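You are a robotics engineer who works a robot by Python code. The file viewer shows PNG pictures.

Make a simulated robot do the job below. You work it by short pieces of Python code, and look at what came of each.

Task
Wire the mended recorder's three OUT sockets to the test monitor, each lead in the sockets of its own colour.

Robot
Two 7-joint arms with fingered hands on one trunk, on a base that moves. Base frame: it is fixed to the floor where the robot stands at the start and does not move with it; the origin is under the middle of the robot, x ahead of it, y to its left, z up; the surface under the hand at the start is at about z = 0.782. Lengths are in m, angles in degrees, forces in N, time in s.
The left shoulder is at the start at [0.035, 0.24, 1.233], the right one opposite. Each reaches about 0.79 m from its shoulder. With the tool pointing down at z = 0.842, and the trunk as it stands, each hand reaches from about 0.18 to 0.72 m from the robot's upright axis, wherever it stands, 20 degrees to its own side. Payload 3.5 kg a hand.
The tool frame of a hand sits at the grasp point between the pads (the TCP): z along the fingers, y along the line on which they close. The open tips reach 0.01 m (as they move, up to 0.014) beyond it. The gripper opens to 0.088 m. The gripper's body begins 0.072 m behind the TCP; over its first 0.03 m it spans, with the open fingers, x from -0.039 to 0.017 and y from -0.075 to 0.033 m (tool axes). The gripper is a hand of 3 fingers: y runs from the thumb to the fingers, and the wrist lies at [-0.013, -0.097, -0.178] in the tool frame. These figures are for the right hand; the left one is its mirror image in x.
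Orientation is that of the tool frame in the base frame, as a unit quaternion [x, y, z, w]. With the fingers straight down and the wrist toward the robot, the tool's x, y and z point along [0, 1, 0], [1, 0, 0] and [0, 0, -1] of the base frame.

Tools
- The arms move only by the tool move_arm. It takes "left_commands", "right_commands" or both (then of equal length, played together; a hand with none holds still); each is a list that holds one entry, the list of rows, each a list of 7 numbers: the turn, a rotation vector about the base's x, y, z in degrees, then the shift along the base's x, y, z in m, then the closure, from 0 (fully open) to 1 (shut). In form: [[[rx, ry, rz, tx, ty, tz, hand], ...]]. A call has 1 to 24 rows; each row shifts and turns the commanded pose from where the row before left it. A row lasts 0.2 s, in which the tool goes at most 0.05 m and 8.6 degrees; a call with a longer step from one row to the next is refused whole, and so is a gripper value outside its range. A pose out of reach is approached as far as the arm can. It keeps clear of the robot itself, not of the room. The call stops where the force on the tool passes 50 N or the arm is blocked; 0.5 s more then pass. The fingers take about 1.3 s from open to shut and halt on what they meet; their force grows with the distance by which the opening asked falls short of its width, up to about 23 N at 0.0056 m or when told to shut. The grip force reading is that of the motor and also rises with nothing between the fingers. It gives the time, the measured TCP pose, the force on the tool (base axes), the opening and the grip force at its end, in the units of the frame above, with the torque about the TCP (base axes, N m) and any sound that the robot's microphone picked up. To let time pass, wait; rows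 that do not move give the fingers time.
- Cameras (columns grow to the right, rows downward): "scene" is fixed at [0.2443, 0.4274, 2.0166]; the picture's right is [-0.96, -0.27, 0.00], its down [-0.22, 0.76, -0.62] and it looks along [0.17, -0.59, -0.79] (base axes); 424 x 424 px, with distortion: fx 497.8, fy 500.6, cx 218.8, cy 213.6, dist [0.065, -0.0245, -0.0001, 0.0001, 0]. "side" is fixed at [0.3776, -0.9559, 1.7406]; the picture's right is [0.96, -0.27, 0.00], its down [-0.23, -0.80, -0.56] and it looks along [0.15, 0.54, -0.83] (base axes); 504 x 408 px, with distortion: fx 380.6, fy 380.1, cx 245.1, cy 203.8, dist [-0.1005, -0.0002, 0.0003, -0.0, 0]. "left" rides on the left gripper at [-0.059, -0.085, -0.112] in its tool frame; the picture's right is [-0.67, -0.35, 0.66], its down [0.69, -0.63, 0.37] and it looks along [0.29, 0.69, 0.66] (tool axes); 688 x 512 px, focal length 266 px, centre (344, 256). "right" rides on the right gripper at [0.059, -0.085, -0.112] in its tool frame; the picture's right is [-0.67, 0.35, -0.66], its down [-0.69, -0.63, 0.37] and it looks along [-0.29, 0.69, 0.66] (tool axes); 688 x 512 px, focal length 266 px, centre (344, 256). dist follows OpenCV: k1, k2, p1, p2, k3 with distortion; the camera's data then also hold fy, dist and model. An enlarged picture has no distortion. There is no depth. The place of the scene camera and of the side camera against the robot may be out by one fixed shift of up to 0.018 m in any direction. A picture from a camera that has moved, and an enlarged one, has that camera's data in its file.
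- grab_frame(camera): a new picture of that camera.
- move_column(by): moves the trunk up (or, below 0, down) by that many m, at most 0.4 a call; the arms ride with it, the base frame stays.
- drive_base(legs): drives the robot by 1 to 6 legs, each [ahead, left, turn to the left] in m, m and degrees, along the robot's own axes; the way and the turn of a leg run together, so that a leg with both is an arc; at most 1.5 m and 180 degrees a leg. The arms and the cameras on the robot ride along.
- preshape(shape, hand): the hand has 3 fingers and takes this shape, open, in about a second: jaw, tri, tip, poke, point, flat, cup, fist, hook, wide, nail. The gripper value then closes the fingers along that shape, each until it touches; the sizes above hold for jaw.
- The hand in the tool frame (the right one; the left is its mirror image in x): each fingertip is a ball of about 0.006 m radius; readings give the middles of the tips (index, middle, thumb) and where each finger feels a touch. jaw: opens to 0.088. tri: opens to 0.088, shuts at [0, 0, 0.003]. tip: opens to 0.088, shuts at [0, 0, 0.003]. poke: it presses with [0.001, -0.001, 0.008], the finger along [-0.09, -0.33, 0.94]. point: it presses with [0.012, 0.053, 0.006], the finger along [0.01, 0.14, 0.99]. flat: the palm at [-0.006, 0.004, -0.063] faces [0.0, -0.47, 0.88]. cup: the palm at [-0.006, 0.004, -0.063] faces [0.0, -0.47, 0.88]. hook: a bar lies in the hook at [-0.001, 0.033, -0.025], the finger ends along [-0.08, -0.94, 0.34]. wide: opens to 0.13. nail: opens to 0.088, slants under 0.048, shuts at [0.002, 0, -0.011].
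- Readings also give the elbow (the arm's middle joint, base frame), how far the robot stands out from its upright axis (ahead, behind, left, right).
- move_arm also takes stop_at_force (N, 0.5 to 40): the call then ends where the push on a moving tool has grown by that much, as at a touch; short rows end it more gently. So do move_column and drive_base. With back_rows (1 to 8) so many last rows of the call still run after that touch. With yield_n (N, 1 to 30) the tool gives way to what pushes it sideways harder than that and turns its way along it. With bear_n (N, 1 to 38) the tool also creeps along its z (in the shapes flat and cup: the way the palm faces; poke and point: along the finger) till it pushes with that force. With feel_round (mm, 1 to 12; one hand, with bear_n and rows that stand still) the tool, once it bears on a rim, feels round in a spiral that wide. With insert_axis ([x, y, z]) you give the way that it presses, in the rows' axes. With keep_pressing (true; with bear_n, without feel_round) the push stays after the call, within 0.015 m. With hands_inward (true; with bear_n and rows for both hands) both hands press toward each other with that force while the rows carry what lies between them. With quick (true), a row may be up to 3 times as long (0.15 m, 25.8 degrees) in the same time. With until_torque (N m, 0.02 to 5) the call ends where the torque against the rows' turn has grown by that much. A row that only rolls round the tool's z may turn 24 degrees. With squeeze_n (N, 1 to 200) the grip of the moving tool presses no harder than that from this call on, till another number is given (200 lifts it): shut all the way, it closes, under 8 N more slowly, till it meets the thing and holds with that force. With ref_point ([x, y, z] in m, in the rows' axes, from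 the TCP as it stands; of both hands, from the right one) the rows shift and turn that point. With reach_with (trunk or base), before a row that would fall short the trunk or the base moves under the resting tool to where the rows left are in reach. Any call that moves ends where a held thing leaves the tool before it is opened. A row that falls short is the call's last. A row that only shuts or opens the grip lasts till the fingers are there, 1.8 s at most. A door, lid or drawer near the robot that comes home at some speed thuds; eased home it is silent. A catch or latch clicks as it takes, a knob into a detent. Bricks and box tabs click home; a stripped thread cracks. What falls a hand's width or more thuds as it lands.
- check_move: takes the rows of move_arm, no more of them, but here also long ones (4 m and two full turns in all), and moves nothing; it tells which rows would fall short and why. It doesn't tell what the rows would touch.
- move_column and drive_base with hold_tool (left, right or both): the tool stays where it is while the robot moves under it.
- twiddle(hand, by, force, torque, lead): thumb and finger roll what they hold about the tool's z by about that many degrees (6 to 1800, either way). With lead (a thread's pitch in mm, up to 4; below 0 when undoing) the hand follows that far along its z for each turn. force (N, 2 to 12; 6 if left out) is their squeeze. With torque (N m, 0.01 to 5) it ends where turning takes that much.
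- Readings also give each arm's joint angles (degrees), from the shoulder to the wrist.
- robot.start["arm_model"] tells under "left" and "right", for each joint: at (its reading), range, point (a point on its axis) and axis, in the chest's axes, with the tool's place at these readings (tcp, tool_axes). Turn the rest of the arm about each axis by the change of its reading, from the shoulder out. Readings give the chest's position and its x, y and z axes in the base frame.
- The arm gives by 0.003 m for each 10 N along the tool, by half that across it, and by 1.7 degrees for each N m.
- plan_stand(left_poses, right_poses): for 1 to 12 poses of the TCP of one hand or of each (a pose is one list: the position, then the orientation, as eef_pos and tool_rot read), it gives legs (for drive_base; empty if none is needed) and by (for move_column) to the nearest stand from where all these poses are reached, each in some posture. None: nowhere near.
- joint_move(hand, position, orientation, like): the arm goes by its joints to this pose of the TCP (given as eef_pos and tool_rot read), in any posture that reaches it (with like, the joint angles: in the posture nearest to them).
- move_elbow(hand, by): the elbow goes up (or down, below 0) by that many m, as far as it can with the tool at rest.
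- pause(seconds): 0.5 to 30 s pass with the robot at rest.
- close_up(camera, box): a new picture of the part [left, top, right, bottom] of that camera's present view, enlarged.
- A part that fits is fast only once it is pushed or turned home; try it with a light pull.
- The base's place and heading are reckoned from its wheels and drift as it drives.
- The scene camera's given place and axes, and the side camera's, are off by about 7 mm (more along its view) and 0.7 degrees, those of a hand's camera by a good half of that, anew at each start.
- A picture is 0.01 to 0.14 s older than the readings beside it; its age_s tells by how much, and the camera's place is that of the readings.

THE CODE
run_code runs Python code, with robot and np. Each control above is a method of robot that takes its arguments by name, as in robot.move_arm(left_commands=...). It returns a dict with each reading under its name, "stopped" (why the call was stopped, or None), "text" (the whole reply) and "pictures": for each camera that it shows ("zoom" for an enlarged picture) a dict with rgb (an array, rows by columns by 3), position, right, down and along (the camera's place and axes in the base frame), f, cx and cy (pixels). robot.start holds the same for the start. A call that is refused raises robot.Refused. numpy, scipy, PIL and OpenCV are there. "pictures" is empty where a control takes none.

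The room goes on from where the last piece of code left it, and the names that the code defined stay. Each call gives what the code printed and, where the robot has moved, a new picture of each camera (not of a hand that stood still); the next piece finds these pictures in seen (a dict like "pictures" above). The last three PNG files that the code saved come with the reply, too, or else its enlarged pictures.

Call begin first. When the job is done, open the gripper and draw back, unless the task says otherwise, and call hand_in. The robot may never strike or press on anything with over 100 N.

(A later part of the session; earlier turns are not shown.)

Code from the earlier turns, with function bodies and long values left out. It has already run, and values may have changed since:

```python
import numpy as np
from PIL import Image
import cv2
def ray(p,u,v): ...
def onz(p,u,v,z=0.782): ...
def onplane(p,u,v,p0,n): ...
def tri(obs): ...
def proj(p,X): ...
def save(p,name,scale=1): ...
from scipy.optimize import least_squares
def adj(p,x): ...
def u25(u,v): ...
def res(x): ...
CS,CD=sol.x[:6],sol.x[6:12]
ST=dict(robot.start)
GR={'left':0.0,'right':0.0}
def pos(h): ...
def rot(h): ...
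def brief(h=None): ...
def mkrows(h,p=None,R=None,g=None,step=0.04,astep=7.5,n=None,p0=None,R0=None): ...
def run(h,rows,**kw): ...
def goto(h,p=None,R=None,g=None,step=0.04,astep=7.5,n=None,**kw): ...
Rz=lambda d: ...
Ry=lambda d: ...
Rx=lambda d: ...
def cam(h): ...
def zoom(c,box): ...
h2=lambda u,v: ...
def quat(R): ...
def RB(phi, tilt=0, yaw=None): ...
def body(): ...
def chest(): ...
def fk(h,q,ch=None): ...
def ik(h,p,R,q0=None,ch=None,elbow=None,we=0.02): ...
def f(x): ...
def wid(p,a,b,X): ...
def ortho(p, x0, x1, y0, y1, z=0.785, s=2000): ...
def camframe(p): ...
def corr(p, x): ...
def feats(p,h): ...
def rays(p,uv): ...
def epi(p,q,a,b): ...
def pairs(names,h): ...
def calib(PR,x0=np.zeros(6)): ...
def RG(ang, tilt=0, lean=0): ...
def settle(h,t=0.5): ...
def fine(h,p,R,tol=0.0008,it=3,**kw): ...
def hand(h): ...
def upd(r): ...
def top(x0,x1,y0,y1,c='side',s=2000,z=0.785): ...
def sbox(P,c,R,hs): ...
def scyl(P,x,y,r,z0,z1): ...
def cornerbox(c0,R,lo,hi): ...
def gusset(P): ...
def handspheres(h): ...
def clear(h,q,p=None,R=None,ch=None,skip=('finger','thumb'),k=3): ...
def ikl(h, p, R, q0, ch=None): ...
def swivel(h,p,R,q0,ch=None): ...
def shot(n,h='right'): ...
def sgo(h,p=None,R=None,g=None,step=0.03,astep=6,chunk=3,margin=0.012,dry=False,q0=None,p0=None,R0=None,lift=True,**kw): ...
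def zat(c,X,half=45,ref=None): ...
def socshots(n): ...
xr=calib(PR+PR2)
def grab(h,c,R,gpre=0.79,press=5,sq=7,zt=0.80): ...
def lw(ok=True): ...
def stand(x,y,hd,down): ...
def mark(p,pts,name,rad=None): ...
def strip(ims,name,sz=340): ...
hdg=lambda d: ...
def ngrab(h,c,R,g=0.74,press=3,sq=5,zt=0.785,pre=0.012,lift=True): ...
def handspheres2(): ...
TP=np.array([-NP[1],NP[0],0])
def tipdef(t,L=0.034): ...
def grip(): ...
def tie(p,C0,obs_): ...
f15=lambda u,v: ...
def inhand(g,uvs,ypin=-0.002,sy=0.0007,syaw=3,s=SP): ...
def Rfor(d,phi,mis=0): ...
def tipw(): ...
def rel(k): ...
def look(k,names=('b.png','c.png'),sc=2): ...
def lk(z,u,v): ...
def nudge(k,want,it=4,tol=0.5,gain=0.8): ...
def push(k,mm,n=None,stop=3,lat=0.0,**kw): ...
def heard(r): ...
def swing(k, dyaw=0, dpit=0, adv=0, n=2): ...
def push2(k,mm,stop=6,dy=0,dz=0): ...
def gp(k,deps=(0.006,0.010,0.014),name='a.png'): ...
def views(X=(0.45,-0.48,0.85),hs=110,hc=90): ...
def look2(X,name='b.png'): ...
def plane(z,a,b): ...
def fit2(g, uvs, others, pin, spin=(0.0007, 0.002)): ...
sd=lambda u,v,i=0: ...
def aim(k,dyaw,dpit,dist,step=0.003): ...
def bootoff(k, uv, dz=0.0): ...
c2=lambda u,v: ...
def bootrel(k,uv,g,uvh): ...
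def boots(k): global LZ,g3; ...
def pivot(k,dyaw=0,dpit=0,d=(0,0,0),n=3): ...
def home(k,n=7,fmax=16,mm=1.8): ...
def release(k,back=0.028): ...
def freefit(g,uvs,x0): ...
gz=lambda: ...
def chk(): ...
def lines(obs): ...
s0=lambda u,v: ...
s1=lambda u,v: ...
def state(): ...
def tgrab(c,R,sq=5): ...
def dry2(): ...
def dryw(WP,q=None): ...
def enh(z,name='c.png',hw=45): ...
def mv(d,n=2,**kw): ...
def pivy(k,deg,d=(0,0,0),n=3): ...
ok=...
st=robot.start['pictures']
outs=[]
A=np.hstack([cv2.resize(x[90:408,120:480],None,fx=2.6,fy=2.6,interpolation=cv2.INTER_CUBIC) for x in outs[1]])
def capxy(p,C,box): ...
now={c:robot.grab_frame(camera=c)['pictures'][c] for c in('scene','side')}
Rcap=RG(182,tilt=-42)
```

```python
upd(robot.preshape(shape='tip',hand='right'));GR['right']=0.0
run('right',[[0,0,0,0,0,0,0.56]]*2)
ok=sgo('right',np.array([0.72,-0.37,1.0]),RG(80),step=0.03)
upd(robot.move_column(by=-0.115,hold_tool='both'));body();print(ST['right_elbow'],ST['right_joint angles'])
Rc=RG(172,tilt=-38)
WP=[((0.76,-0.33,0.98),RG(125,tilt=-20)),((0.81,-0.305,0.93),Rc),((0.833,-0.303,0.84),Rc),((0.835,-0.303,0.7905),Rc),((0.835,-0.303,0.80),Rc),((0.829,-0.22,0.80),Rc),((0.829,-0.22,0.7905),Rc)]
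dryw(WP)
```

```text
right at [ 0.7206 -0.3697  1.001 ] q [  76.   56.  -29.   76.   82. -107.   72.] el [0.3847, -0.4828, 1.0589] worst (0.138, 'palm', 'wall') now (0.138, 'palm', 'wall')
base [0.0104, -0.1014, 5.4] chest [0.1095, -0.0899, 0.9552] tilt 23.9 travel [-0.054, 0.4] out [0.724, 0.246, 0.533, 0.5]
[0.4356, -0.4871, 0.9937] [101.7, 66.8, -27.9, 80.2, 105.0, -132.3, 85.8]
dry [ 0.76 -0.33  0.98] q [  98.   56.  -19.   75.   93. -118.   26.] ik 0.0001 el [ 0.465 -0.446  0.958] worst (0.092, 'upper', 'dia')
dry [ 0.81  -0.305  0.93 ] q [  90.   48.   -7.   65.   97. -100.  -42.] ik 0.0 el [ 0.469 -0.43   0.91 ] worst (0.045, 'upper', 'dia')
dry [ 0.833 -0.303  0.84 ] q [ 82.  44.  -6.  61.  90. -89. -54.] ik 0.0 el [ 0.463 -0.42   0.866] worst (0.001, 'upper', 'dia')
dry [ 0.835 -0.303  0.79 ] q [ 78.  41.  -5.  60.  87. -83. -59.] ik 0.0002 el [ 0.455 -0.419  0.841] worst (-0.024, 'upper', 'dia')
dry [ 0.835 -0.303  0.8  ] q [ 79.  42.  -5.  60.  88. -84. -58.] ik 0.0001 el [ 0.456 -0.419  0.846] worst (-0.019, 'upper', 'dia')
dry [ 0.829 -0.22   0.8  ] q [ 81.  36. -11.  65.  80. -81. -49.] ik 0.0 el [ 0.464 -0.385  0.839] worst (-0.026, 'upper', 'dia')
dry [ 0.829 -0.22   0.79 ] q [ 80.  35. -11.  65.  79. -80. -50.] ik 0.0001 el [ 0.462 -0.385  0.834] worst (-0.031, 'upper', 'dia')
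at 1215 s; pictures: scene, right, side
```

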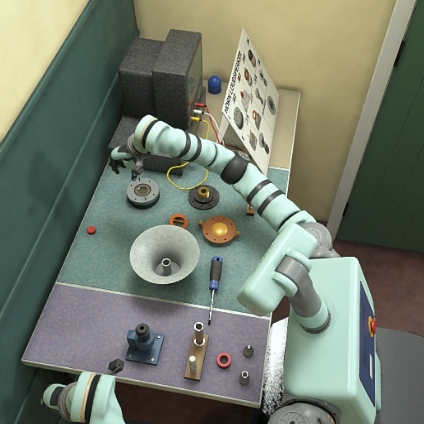

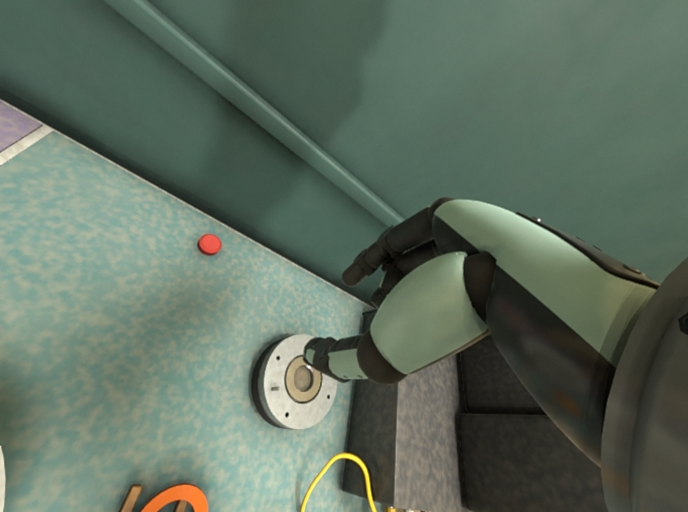

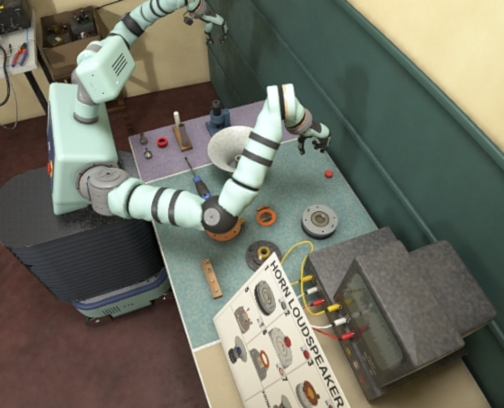

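```python
upd(robot.move_column(by=0.02,hold_tool='both'));body()
upd(robot.move_elbow(hand='right',by=0.05));print(ST['right_elbow'],ST['right_joint angles'])
dryw(WP[:2])
ok=sgo('right',np.array(WP[0][0]),WP[0][1],step=0.03)
if ok: ok=sgo('right',np.array(WP[1][0]),WP[1][1],step=0.03)
upd(robot.move_elbow(hand='right',by=0.04));print(ST['right_elbow'],ST['right_joint angles'])
dryw(WP[2:])
```

```text
base [0.0104, -0.1014, 5.4] chest [0.1003, -0.0909, 0.978] tilt 21.9 travel [-0.074, 0.38] out [0.725, 0.245, 0.534, 0.5]
[0.4031, -0.5066, 1.0535] [108.4, 75.0, -52.5, 81.2, 105.9, -110.2, 79.4]
dry [ 0.76 -0.33  0.98] q [102.  66. -45.  75.  99. -96.  22.] ik 0.0001 el [ 0.434 -0.479  1.021] worst (0.102, 'palm', 'wall')
dry [ 0.81  -0.305  0.93 ] q [ 91.  58. -31.  63. 108. -80. -49.] ik 0.0 el [ 0.446 -0.464  0.963] worst (0.079, 'palm', 'rail')
right at [ 0.7604 -0.3302  0.9791] q [102.  66. -44.  75. 100. -96.  23.] el [0.4306, -0.4855, 1.0181] worst (0.102, 'palm', 'wall') now (0.102, 'palm', 'wall')
right at [ 0.8082 -0.3053  0.9321] q [ 90.  58. -30.  64. 108. -81. -48.] el [0.441, -0.4669, 0.9662] worst (0.079, 'palm', 'rail') now (0.081, 'palm', 'rail')
[0.4319, -0.4804, 1.0022] [99.1, 66.1, -52.8, 65.0, 119.1, -67.4, -52.5]
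dry [ 0.833 -0.303  0.84 ] q [ 91.  59. -52.  58. 117. -58. -64.] ik 0.0 el [ 0.447 -0.465  0.957] worst (0.053, 'palm', 'rail')
dry [ 0.835 -0.303  0.79 ] q [ 86.  57. -52.  56. 115. -54. -69.] ik 0.0002 el [ 0.446 -0.462  0.933] worst (0.03, 'cam', 'mag')
dry [ 0.835 -0.303  0.8  ] q [ 87.  57. -52.  56. 116. -54. -68.] ik 0.0001 el [ 0.446 -0.462  0.937] worst (0.032, 'cam', 'mag')
dry [ 0.829 -0.22   0.8  ] q [ 92.  52. -58.  61. 105. -49. -55.] ik 0.0 el [ 0.461 -0.433  0.942] worst (0.023, 'fore', 'horn')
dry [ 0.829 -0.22   0.79 ] q [ 91.  52. -58.  61. 105. -48. -55.] ik 0.0001 el [ 0.461 -0.432  0.937] worst (0.018, 'fore', 'horn')
at 1225 s; pictures: scene, right, side
```

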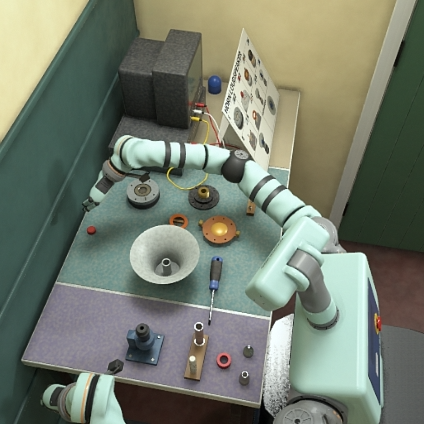

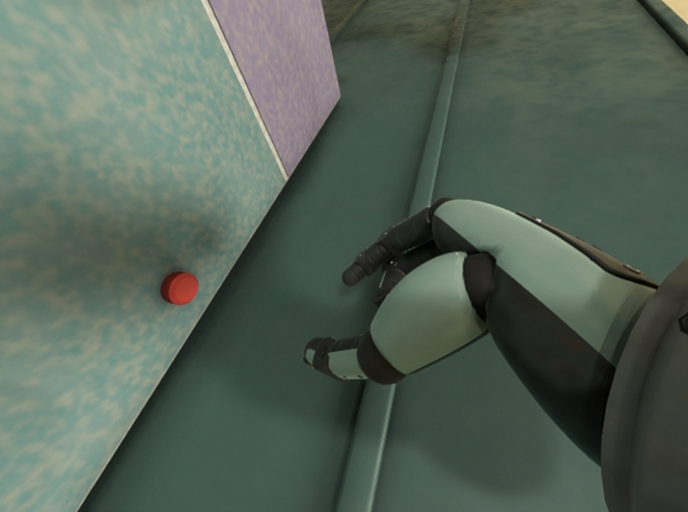

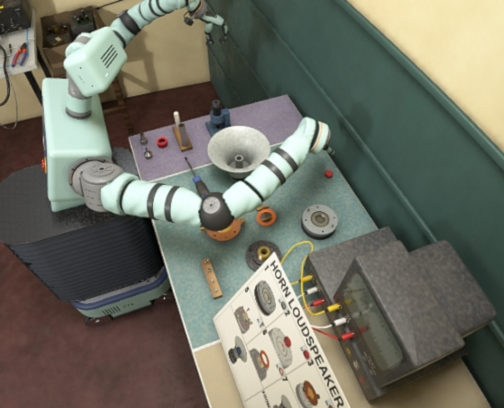

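```python
upd(robot.move_elbow(hand='right',by=0.02));print(ST['right_elbow'])
ok=sgo('right',np.array([0.832,-0.302,0.83]),Rc,step=0.02)
settle('right');hand('right')
Xc=np.array([0.835,-0.302,0.787])
zC=corr(zat('right',Xc,70),xr)
im=zC['rgb'].copy()
for zz in (0.781,0.791):
    for a in range(0,360,20):
        uv=proj(zC,[Xc[0]+0.0135*np.cos(np.radians(a)),Xc[1]+0.0135*np.sin(np.radians(a)),zz]);cv2.circle(im,(int(uv[0]),int(uv[1])),1,(0,255,255) if zz<0.785 else (255,255,0),-1)
Image.fromarray(im).resize((1032,768),Image.BICUBIC).save('b.png')
```

```text
[0.4267, -0.4863, 1.0256]
right at [ 0.8323 -0.3025  0.8284] q [ 95.  62. -64.  59. 123. -52. -67.] el [0.4392, -0.4751, 0.973] worst (0.047, 'cam', 'mag') now (0.047, 'cam', 'mag')
right p [ 0.8323 -0.3025  0.8285] w 0.039 gf 0.2 F [0.19, -0.35, 0.46] [0.3, -0.1, 0.2] 
   tips [[0.0006, 0.0249, 0.0028], [-0.0083, -0.0031, -0.0404], [0.0002, -0.0256, 0.0017]] 
   touch None
at 1228 s; pictures: scene, right, side, b.png
```

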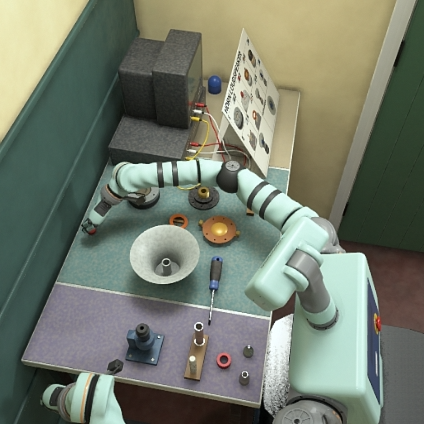

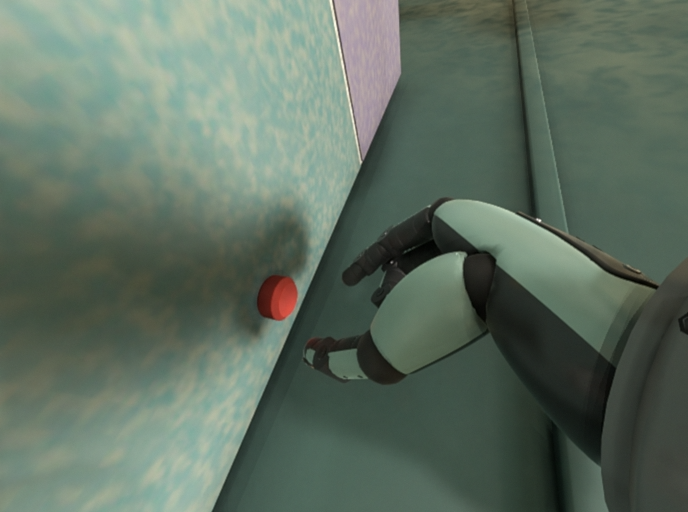

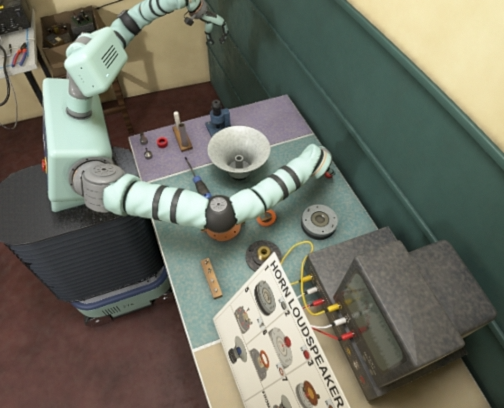

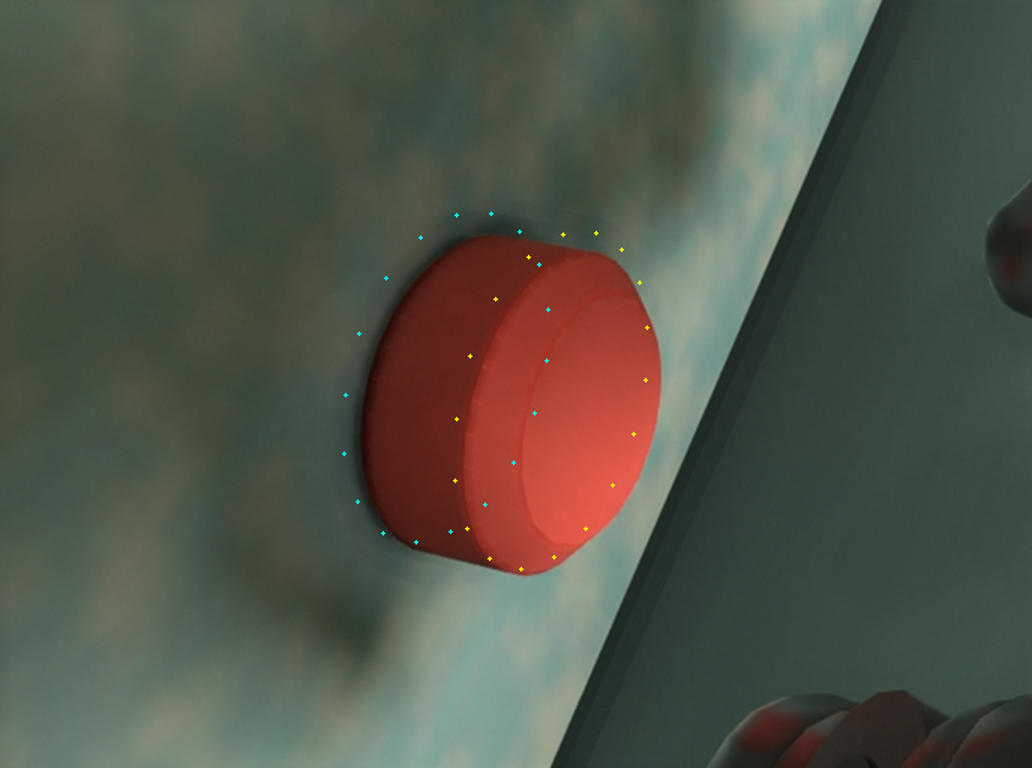

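```python
pc=np.array([0.8345,-0.3028,0.7915])
ok=sgo('right',pc+[0,0,0.014],Rc,step=0.008,margin=0.005,lift=False,stop_at_force=3)
fine('right',pc+[0,0,0.012],Rc,it=1,step=0.004)
ims=[grip()]
run('right',[[0,0,0,0,0,-0.0015,GR['right']]]*8,stop_at_force=1.5);settle('right');hand('right');ims.append(grip())
strip(ims,'a.png',500)
views((0.80,-0.30,0.80),40,35)
```

```text
right at [ 0.8348 -0.303   0.8044] q [ 92.  60. -63.  58. 122. -50. -70.] el [0.4418, -0.4655, 0.9587] worst (0.034, 'cam', 'mag') now (0.034, 'cam', 'mag')
fine err [ 0.4 -0.1  1.2]
stopped: stopped in row 8 (right hand): the force on the tool changed by as much as was asked; the commanded pose now lies on the row's line, as far along as the tool got
right p [ 0.8351 -0.3013  0.7922] w 0.0395 gf 0.0 F [-0.06, -0.03, 0.27] [-0.6, -0.9, 0.5] 
   tips [[0.0006, 0.0249, 0.0028], [-0.0083, -0.0031, -0.0404], [0.0003, -0.0272, 0.0015]] 
   touch None
at 1234 s; pictures: scene, right, side, a.png, b.png
```

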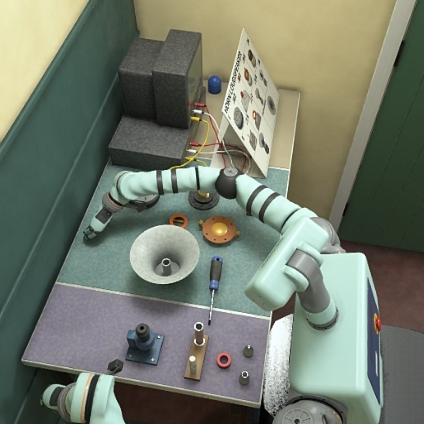

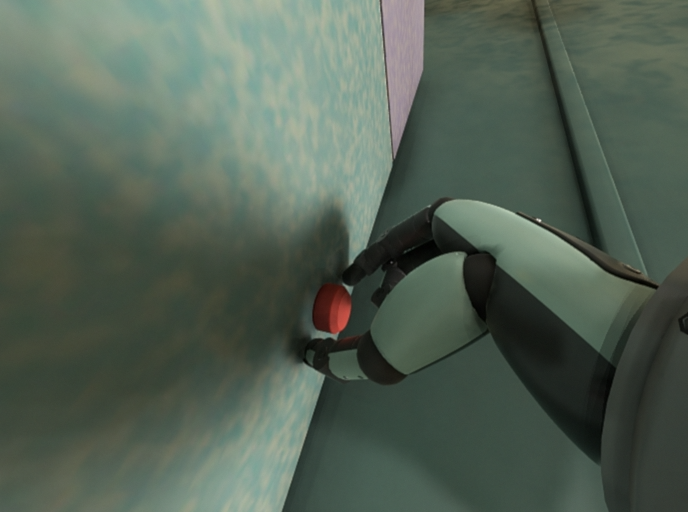

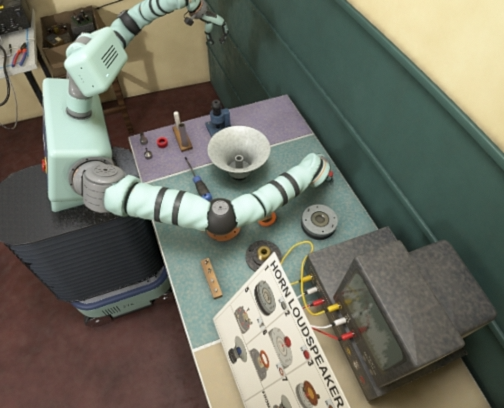

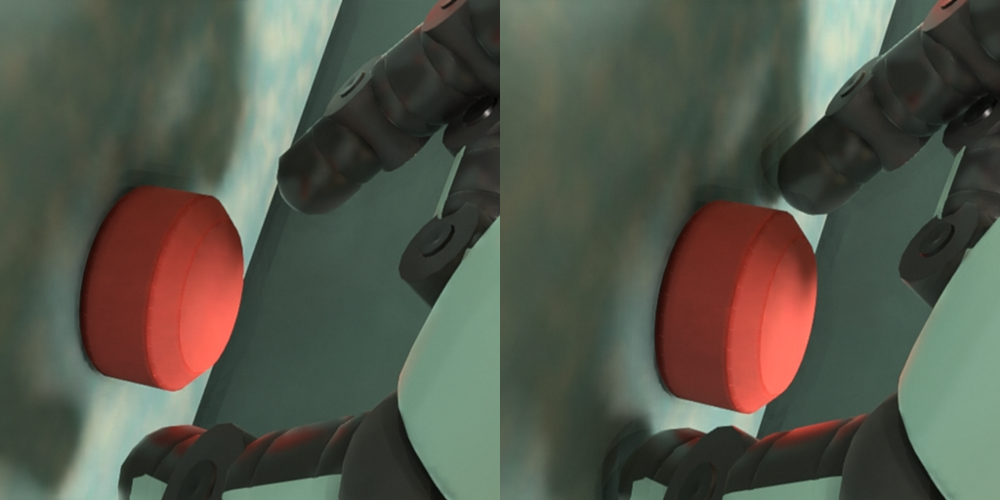

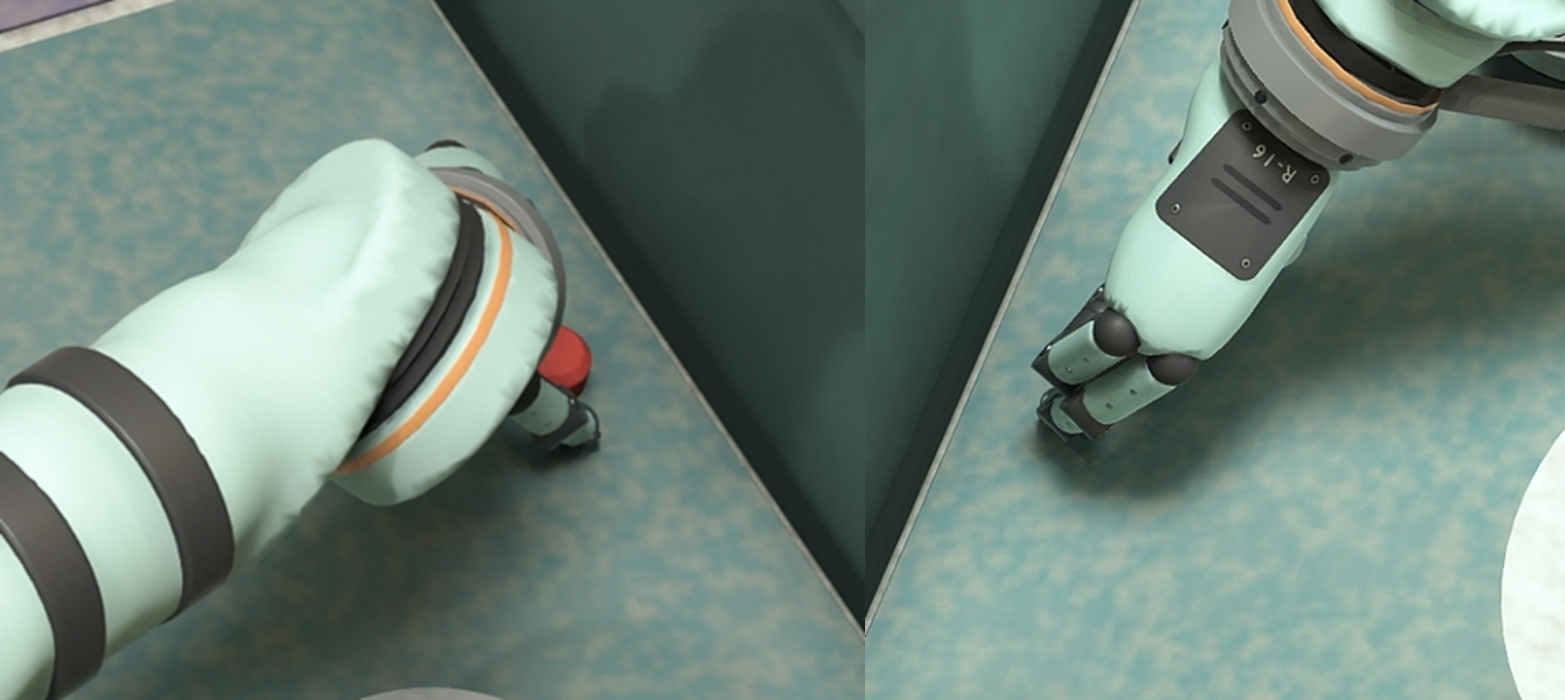

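```python
tw=[pos('right')+rot('right')@np.array(t) for t in ST['right_fingertips']];print(np.round(tw,4))
run('right',[[0,0,0,0.0003,-0.0006,-0.0008,GR['right']]]*1)
ims=[]
run('right',[[0,0,0,0,0,0,1.0]]*3,squeeze_n=4);run('right',[[0,0,0,0,0,0,1.0]]*3);hand('right');ims.append(grip())
run('right',[[0,0,0,0,0,0.002,1.0]]*2);settle('right');hand('right');ims.append(grip())
strip(ims,'a.png',500)
```

```text
[[ 0.8398 -0.2768  0.7897]
 [ 0.8168 -0.302   0.8293]
 [ 0.832  -0.3283  0.7907]]
right p [ 0.8355 -0.3012  0.792 ] w 0.0187 gf 4.0 F [-0.12, 0.75, 1.9] [-1.5, 0.8, 2.4] 
   tips [[-0.0003, 0.0154, 0.0037], [-0.0073, -0.0029, -0.0437], [-0.001, -0.0169, 0.0032]] 
   touch [[-0.0001, 0.0118, 0.0037], None, [0.0015, -0.0148, 0.0044]]
right p [ 0.8357 -0.3022  0.7949] w 0.0174 gf 3.2 F [0.08, -0.2, 0.09] [-1.4, 0.8, 0.7] 
   tips [[0.0, 0.0156, 0.0037], [-0.0069, -0.0028, -0.0447], [-0.0004, -0.0183, 0.0033]] 
   touch [[0.0008, 0.0124, 0.0031], None, [0.0019, -0.0136, 0.0021]]
at 1238 s; pictures: scene, right, side, a.png
```

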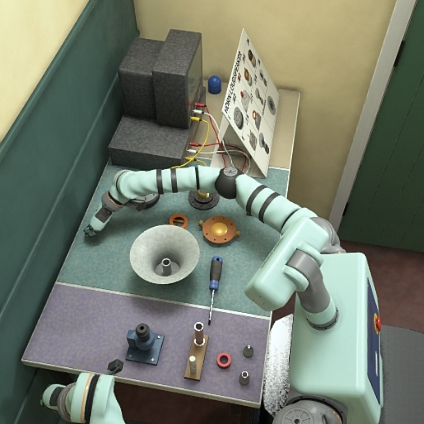

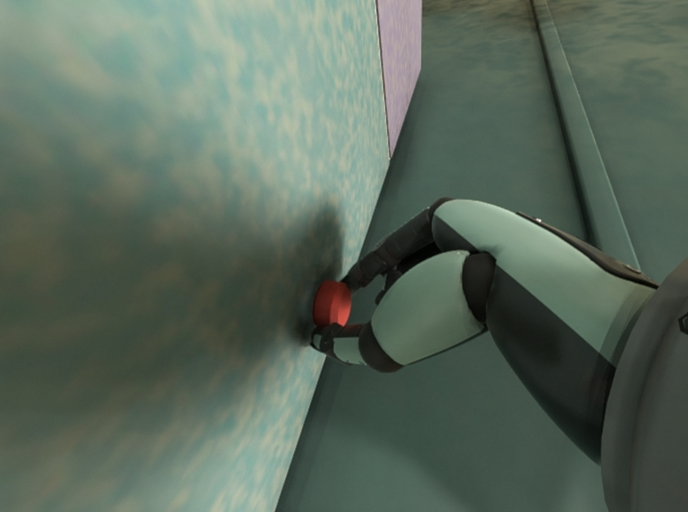

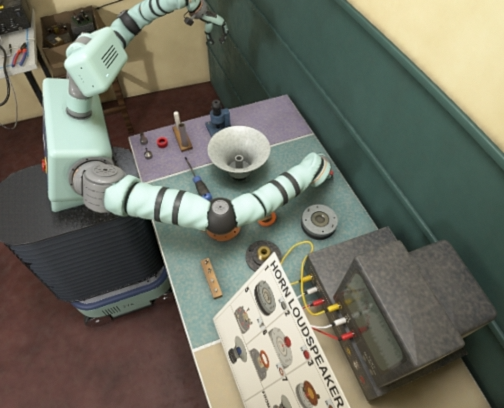

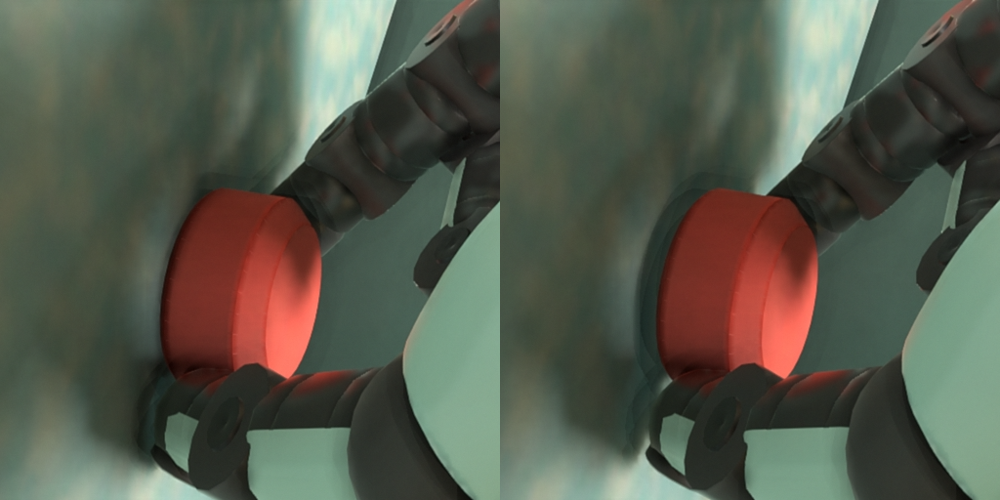

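```python
p0=np.array([0.8355,-0.3018,0.7925]);pt=p0+[-0.0078,0.0818,0]
dryw([(pt+[0,0,0.005],Rc),(pt,Rc)])
ok=sgo('right',p0+[0,0.01,0.005],Rc,step=0.006,lift=False,margin=0.008)
if ok: ok=sgo('right',pt+[0,0,0.005],Rc,step=0.008,lift=False,margin=0.008,stop_at_force=4)
ims=[grip()];hand('right')
if ok:
    run('right',[[0,0,0,0,0,-0.001,1.0]]*7,stop_at_force=1.2);settle('right');hand('right');ims.append(grip())
    run('right',[[0,0,0,0,0,0,0.62]]*4);hand('right');ims.append(grip())
strip(ims,'a.png',500)
```

```text
dry [ 0.828 -0.22   0.798] q [ 96.  55. -69.  62. 111. -43. -56.] ik 0.0002 el [ 0.462 -0.436  0.961] worst (0.027, 'fore', 'horn')
dry [ 0.828 -0.22   0.792] q [ 96.  55. -69.  62. 111. -42. -57.] ik 0.0 el [ 0.462 -0.436  0.958] worst (0.024, 'fore', 'horn')
right at [ 0.8358 -0.2921  0.7946] q [ 92.  59. -63.  58. 120. -49. -68.] el [0.4454, -0.4634, 0.9555] worst (0.036, 'cam', 'mag') now (0.041, 'cam', 'mag')
right at [ 0.8288 -0.2191  0.799 ] q [ 96.  55. -67.  63. 110. -45. -56.] el [0.4581, -0.4379, 0.9616] worst (0.026, 'fore', 'horn') now (0.029, 'fore', 'horn')
right p [ 0.8288 -0.2191  0.799 ] w 0.0174 gf 3.0 F None [0.5, 0.2, -0.2] 
   tips [[0.0, 0.0156, 0.0037], [-0.0069, -0.0028, -0.0447], [-0.0004, -0.0183, 0.0033]] 
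   touch [[0.001, 0.0124, 0.003], None, [0.0013, -0.0123, 0.0017]]
right p [ 0.8275 -0.2186  0.7934] w 0.0174 gf 3.3 F [-0.23, -0.16, -0.12] [0.4, -0.6, 0.3] 
   tips [[0.0, 0.0156, 0.0037], [-0.0069, -0.0028, -0.0447], [-0.0004, -0.0183, 0.0033]] 
   touch [[0.0015, 0.0119, 0.0031], None, [0.0007, -0.0126, 0.0022]]
right p [ 0.8275 -0.2185  0.7934] w 0.0306 gf 0.1 F [0.03, -0.01, 0.16] [0.4, -0.8, -0.1] 
   tips [[0.0003, 0.022, 0.0039], [-0.0076, -0.0031, -0.0402], [-0.0001, -0.0243, 0.0034]] 
   touch None
at 1247 s; pictures: scene, right, side, a.png
```

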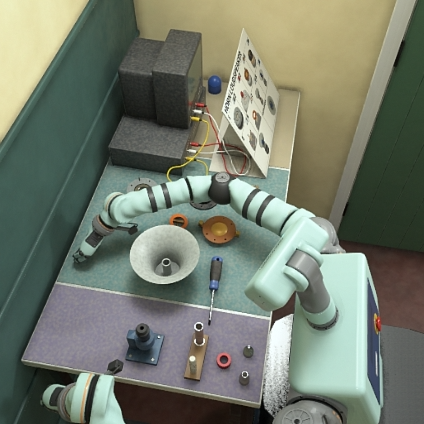

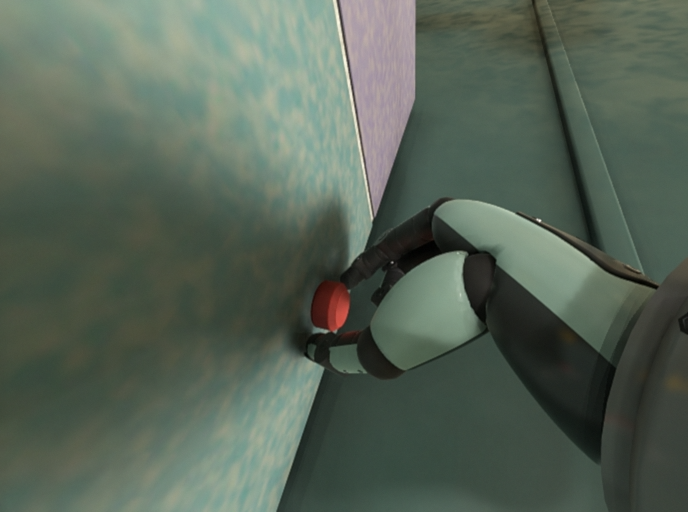

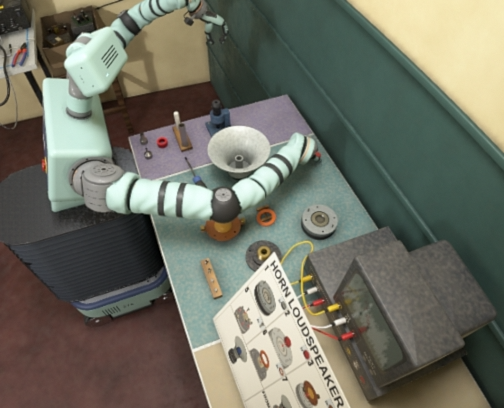

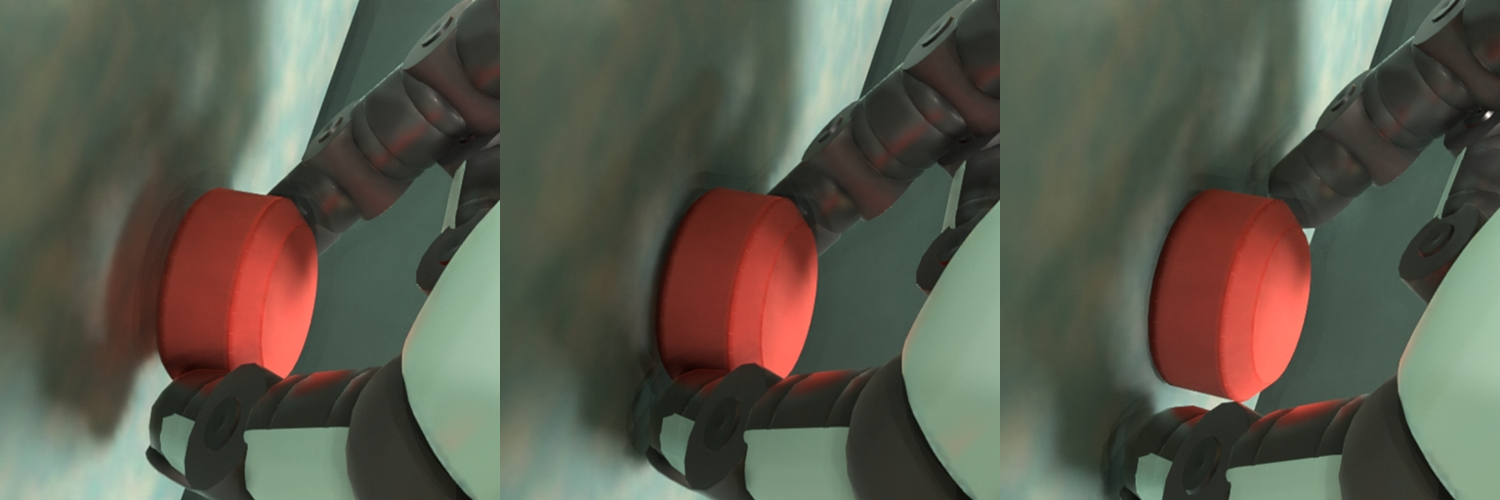

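```python
run('right',[[0,0,0,0,0,0.001,0.56]]*2)
ok=sgo('right',pos('right')+[0,0,0.04],Rc,step=0.01,lift=False,margin=0.008)
if ok: ok=sgo('right',np.array([0.80,-0.27,0.94]),Rc,step=0.03)
if ok: ok=sgo('right',np.array([0.76,-0.33,0.99]),RG(125,tilt=-20),step=0.03)
if ok: ok=sgo('right',np.array([0.72,-0.38,1.02]),RG(80),step=0.03)
upd(robot.move_column(by=0.12,hold_tool='both'));body();print(ST['right_elbow'],ST['right_joint angles'])
now={c:robot.grab_frame(camera=c)['pictures'][c] for c in('scene','side')}
print('cap start',capxy(st['scene'],CS,[72,243,92,263]),capxy(st['side'],CD,[308,147,326,164]))
print('cap now',capxy(now['scene'],CS,[72,243,92,263]),capxy(now['side'],CD,[308,147,326,164]))
views((0.597,-0.39,0.79),25,22)
zR=corr(zat('right',np.array([0.597,-0.39,0.79]),70),xr);Image.fromarray(zR['rgb']).save('c.png')
```

```text
right at [ 0.8266 -0.2188  0.8361] q [100.  56. -68.  64. 112. -48. -53.] el [0.4584, -0.4399, 0.9816] worst (0.029, 'fore', 'horn') now (0.037, 'cam', 'horn')
right at [ 0.7997 -0.2701  0.9382] q [106.  67. -65.  70. 121. -60. -49.] el [0.4274, -0.4809, 1.0299] worst (0.038, 'cam', 'horn') now (0.088, 'cam', 'horn')
right at [ 0.7605 -0.3309  0.9907] q [122.  72. -80.  74. 111. -78.  18.] el [0.408, -0.483, 1.0947] worst (0.09, 'cam', 'horn') now (0.101, 'palm', 'wall')
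right at [ 0.7197 -0.3797  1.0212] q [131.  79. -87.  79. 113. -93.  72.] el [0.3765, -0.5072, 1.116] worst (0.104, 'palm', 'wall') now (0.129, 'upper', 'gusset')
base [0.0104, -0.1014, 5.4] chest [0.0411, -0.0967, 1.1195] tilt 10.2 travel [-0.199, 0.256] out [0.723, 0.245, 0.523, 0.496]
[0.3576, -0.4923, 1.2188] [106.4, 68.6, -94.4, 73.4, 100.4, -67.8, 67.5]
cap start (array([ 0.8308, -0.2231,  0.787 ]), 46) (array([ 0.828 , -0.2174,  0.787 ]), 34)
cap now (array([ 0.8302, -0.2209,  0.787 ]), 46) (array([ 0.8277, -0.2144,  0.787 ]), 34)
at 1260 s; pictures: scene, right, side, b.png, c.png
```

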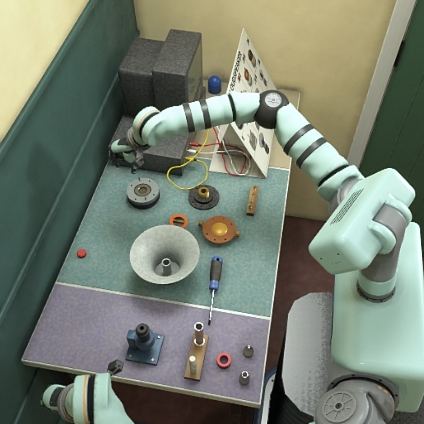

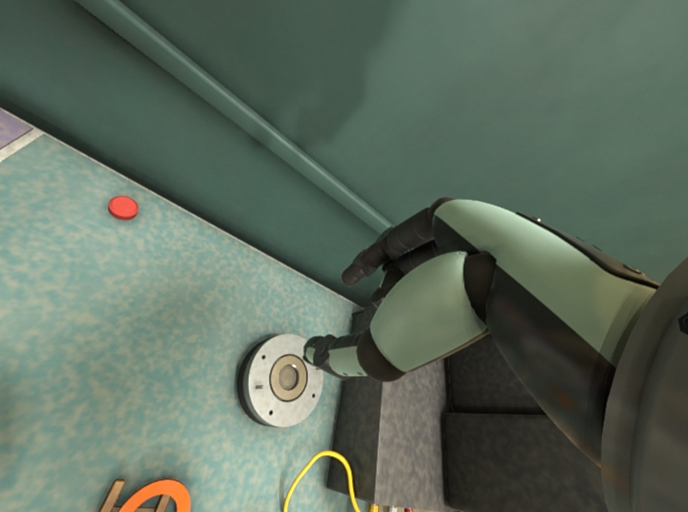

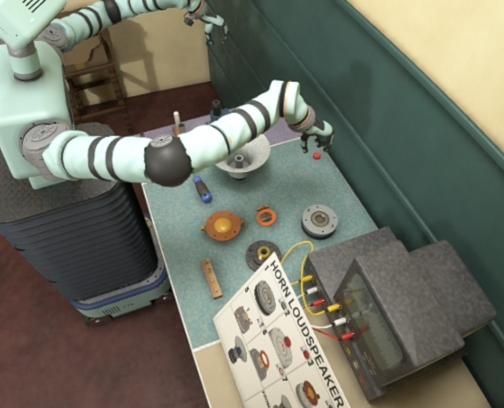

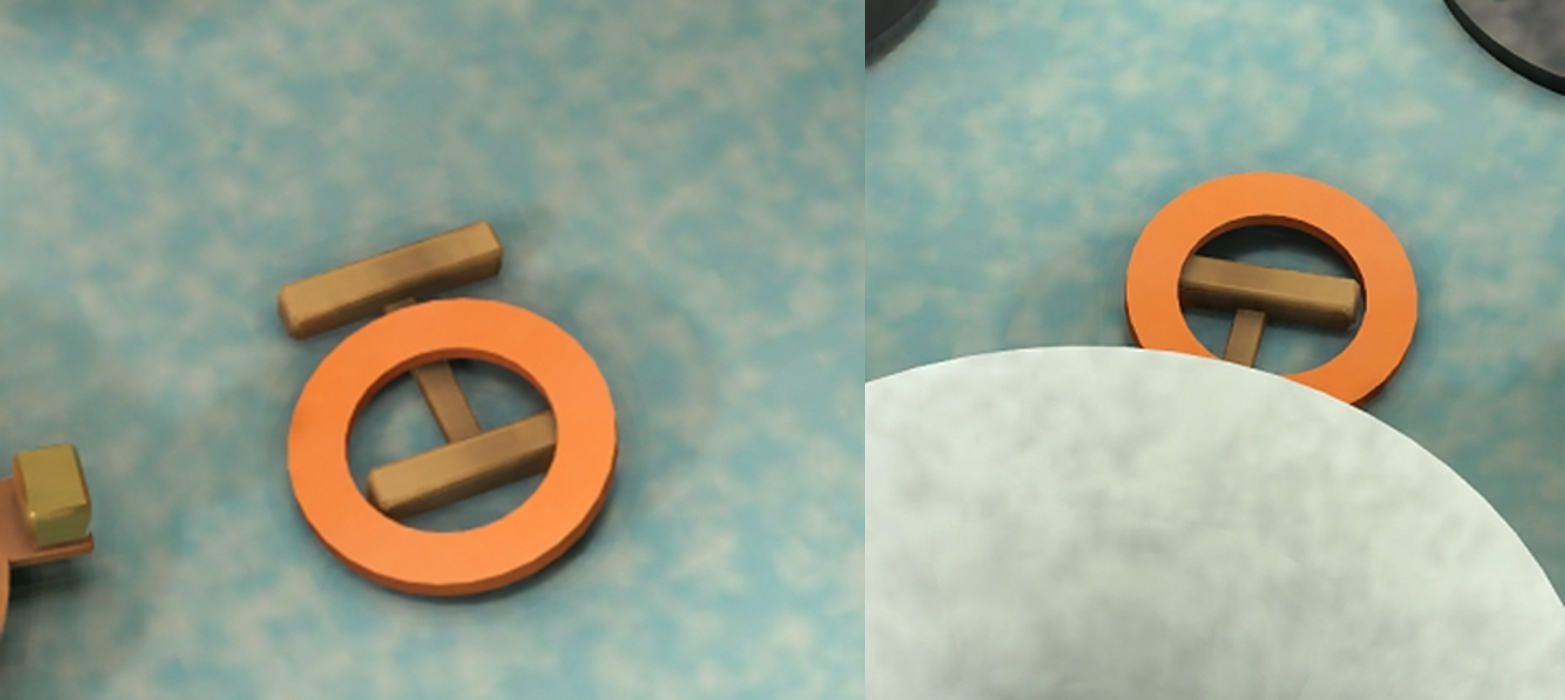

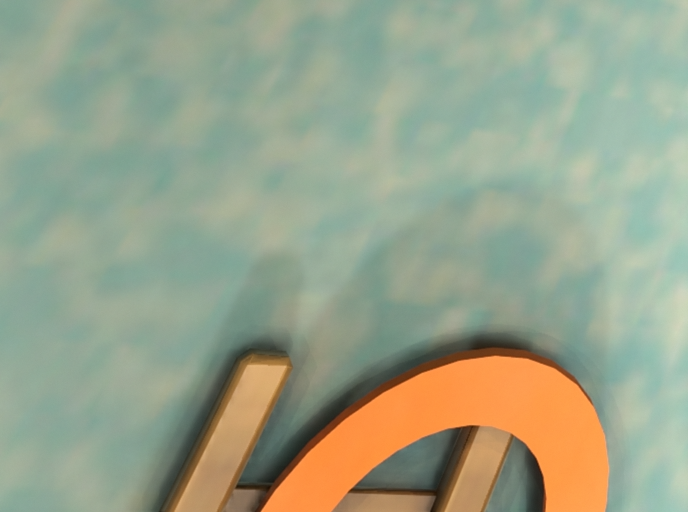

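```python
X0=np.array([0.597,-0.39,0.79])
za=adj(zat('side',X0,25),CD);zb=adj(zat('scene',X0,22),CS)
ka=za['rgb'].shape[1]/865;kb=zb['rgb'].shape[1]/700
# inner top edge of the ring
pa=[(346,440),(365,385),(450,347),(530,375),(558,440),(530,503),(445,532),(370,500)]
pb=[(1177,290),(1205,238),(1272,214),(1340,240),(1367,298),(1345,348),(1190,328)]
pao=[(288,445),(335,338),(460,298),(575,340),(617,430),(572,535),(445,585),(330,540)]
pbo=[(1126,295),(1165,210),(1270,172),(1375,210),(1418,300),(1385,375)]
def ringres(x):
    c=x[:3];n=np.array([x[3],x[4],1.]);n/=np.linalg.norm(n);out=[]
    for z,pts,k,o,r in((za,pa,ka,0,x[5]),(zb,pb,kb,865,x[5]),(za,pao,ka,0,x[6]),(zb,pbo,kb,865,x[6])):
        for u,v in pts:
            O,d=ray(z,(u-o)*k,v*k);P=O+d*((c-O)@n)/(d@n);out.append((np.linalg.norm(P-c)-r)*1000)
    return np.array(out)
o=least_squares(ringres,[0.597,-0.40,0.792,0,0,0.019,0.029],x_scale=[.001,.001,.001,.02,.02,.001,.001]);print(o.x.round(4),np.degrees(o.x[3:5]),np.abs(o.fun).max())
RING=o.x
for z_ in (0.786,0.788,0.790):
    print(z_,[onz(za,u*ka,v*ka,z_).round(4) for u,v in((283,298),(494,233),(372,480))],onz(zb,(1355-865)*kb,290*kb,z_).round(4))
q=np.array(ST['right_joint angles'],float)
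for R_ in (RG(95),RG(105),RG(115)):
    for p_ in ([0.597,-0.403,0.791],[0.595,-0.386,0.791]):
        print(round(hdg(R_[:,0])),clear('right',q,np.array(p_),R_,skip=('upper','fore','wrist'),k=6))
```

```text
[ 0.5936 -0.406   0.7917 -0.1049  0.0015  0.0182  0.0282] [-6.0076  0.0863] 0.5324713607625792
0.786 [array([ 0.5753, -0.3675,  0.786 ]), array([ 0.6145, -0.3643,  0.786 ]), array([ 0.5794, -0.407 ,  0.786 ])] [ 0.5803 -0.4151  0.786 ]
0.788 [array([ 0.5748, -0.3687,  0.788 ]), array([ 0.614 , -0.3656,  0.788 ]), array([ 0.579 , -0.4082,  0.788 ])] [ 0.5797 -0.4137  0.788 ]
0.79 [array([ 0.5744, -0.37  ,  0.79  ]), array([ 0.6135, -0.3668,  0.79  ]), array([ 0.5785, -0.4094,  0.79  ])] [ 0.5791 -0.4123  0.79  ]
95 [(0.012, 'thumb', 'table'), (0.027, 'cam', 'horn'), (0.028, 'thumb', 'dia'), (0.057, 'finger', 'mag'), (0.062, 'thumb', 'plate'), (0.15, 'flange', 'strip')]
95 [(0.012, 'thumb', 'table'), (0.013, 'cam', 'horn'), (0.029, 'thumb', 'dia'), (0.068, 'finger', 'mag'), (0.079, 'thumb', 'plate'), (0.156, 'flange', 'strip')]
105 [(0.012, 'thumb', 'table'), (0.03, 'thumb', 'dia'), (0.046, 'cam', 'horn'), (0.056, 'thumb', 'plate'), (0.059, 'finger', 'mag'), (0.15, 'flange', 'strip')]
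105 [(0.012, 'thumb', 'table'), (0.029, 'thumb', 'dia'), (0.032, 'cam', 'horn'), (0.07, 'finger', 'mag'), (0.073, 'thumb', 'plate'), (0.154, 'flange', 'strip')]
115 [(0.012, 'thumb', 'table'), (0.032, 'thumb', 'dia'), (0.051, 'thumb', 'plate'), (0.062, 'finger', 'mag'), (0.065, 'cam', 'horn'), (0.141, 'flange', 'rec')]
115 [(0.012, 'thumb', 'table'), (0.03, 'thumb', 'dia'), (0.05, 'cam', 'horn'), (0.067, 'thumb', 'plate'), (0.074, 'finger', 'mag'), (0.155, 'flange', 'strip')]
at 1260 s; pictures: 2033_zoom.png, 2034_zoom.png
```

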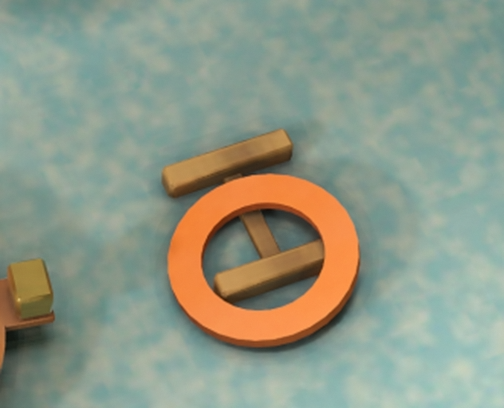

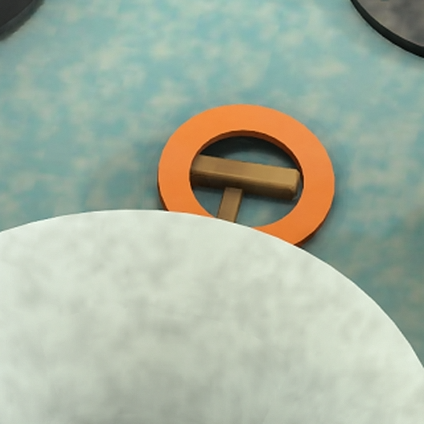

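```python
upd(robot.move_elbow(hand='right',by=-0.08));print(ST['right_elbow'],ST['right_joint angles'])
Rr=RG(108)
WP=[((0.63,-0.41,0.95),Rr),((0.594,-0.406,0.84),Rr),((0.594,-0.406,0.792),Rr),((0.5965,-0.387,0.795),Rr)]
dryw(WP)
ok=sgo('right',np.array(WP[0][0]),Rr,g=0.2,step=0.03)
if ok: ok=sgo('right',np.array([0.594,-0.406,0.825]),Rr,step=0.02)
settle('right');hand('right')
zR=corr(zat('right',np.array([0.594,-0.40,0.79]),100),xr)
im=zR['rgb'].copy()
def drawring(im,z,x,col=(0,255,255)):
    for r in x[5:7]:
        for a in range(0,360,10):
            dx,dy=r*np.cos(np.radians(a)),r*np.sin(np.radians(a))
            uv=proj(z,[x[0]+dx,x[1]+dy,x[2]-x[3]*dx-x[4]*dy]);cv2.circle(im,(int(uv[0]),int(uv[1])),1,col,-1)
drawring(im,zR,RING)
Image.fromarray(im).resize((1032,768),Image.BICUBIC).save('b.png')
```

```text
[0.3671, -0.5002, 1.1356] [83.2, 63.7, -52.0, 73.2, 88.2, -90.0, 69.1]
dry [ 0.63 -0.41  0.95] q [ 59.  81. -43.  94.  97. -67.  35.] ik 0.0 el [ 0.285 -0.579  1.116] worst (0.043, 'upper', 'gusset')
dry [ 0.594 -0.406  0.84 ] q [ 45.  79. -46. 100.  80. -52.  39.] ik 0.0 el [ 0.263 -0.589  1.077] worst (0.03, 'upper', 'gusset')
dry [ 0.594 -0.406  0.792] q [ 42.  74. -47.  96.  73. -47.  38.] ik 0.0 el [ 0.264 -0.582  1.049] worst (0.032, 'upper', 'gusset')
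dry [ 0.596 -0.387  0.795] q [ 44.  73. -47.  97.  71. -50.  42.] ik 0.0002 el [ 0.272 -0.576  1.044] worst (0.038, 'cam', 'horn')
right at [ 0.6268 -0.412   0.9535] q [ 59.  82. -43.  96.  98. -67.  36.] el [0.2766, -0.5829, 1.1204] worst (0.038, 'upper', 'gusset') now (0.038, 'upper', 'gusset')
right at [ 0.5958 -0.4034  0.8214] q [ 44.  77. -46.  99.  78. -51.  39.] el [0.2616, -0.5883, 1.0635] worst (0.032, 'upper', 'gusset') now (0.032, 'upper', 'gusset')
right p [ 0.5957 -0.403   0.8215] w 0.0696 gf 0.1 F [0.1, 0.17, -0.29] [1.2, -0.4, -0.9] 
   tips [[0.0, 0.0411, 0.003], [-0.0076, -0.0031, -0.0402], [0.0, -0.0421, 0.0028]] 
   touch None
at 1266 s; pictures: scene, right, side, b.png
```

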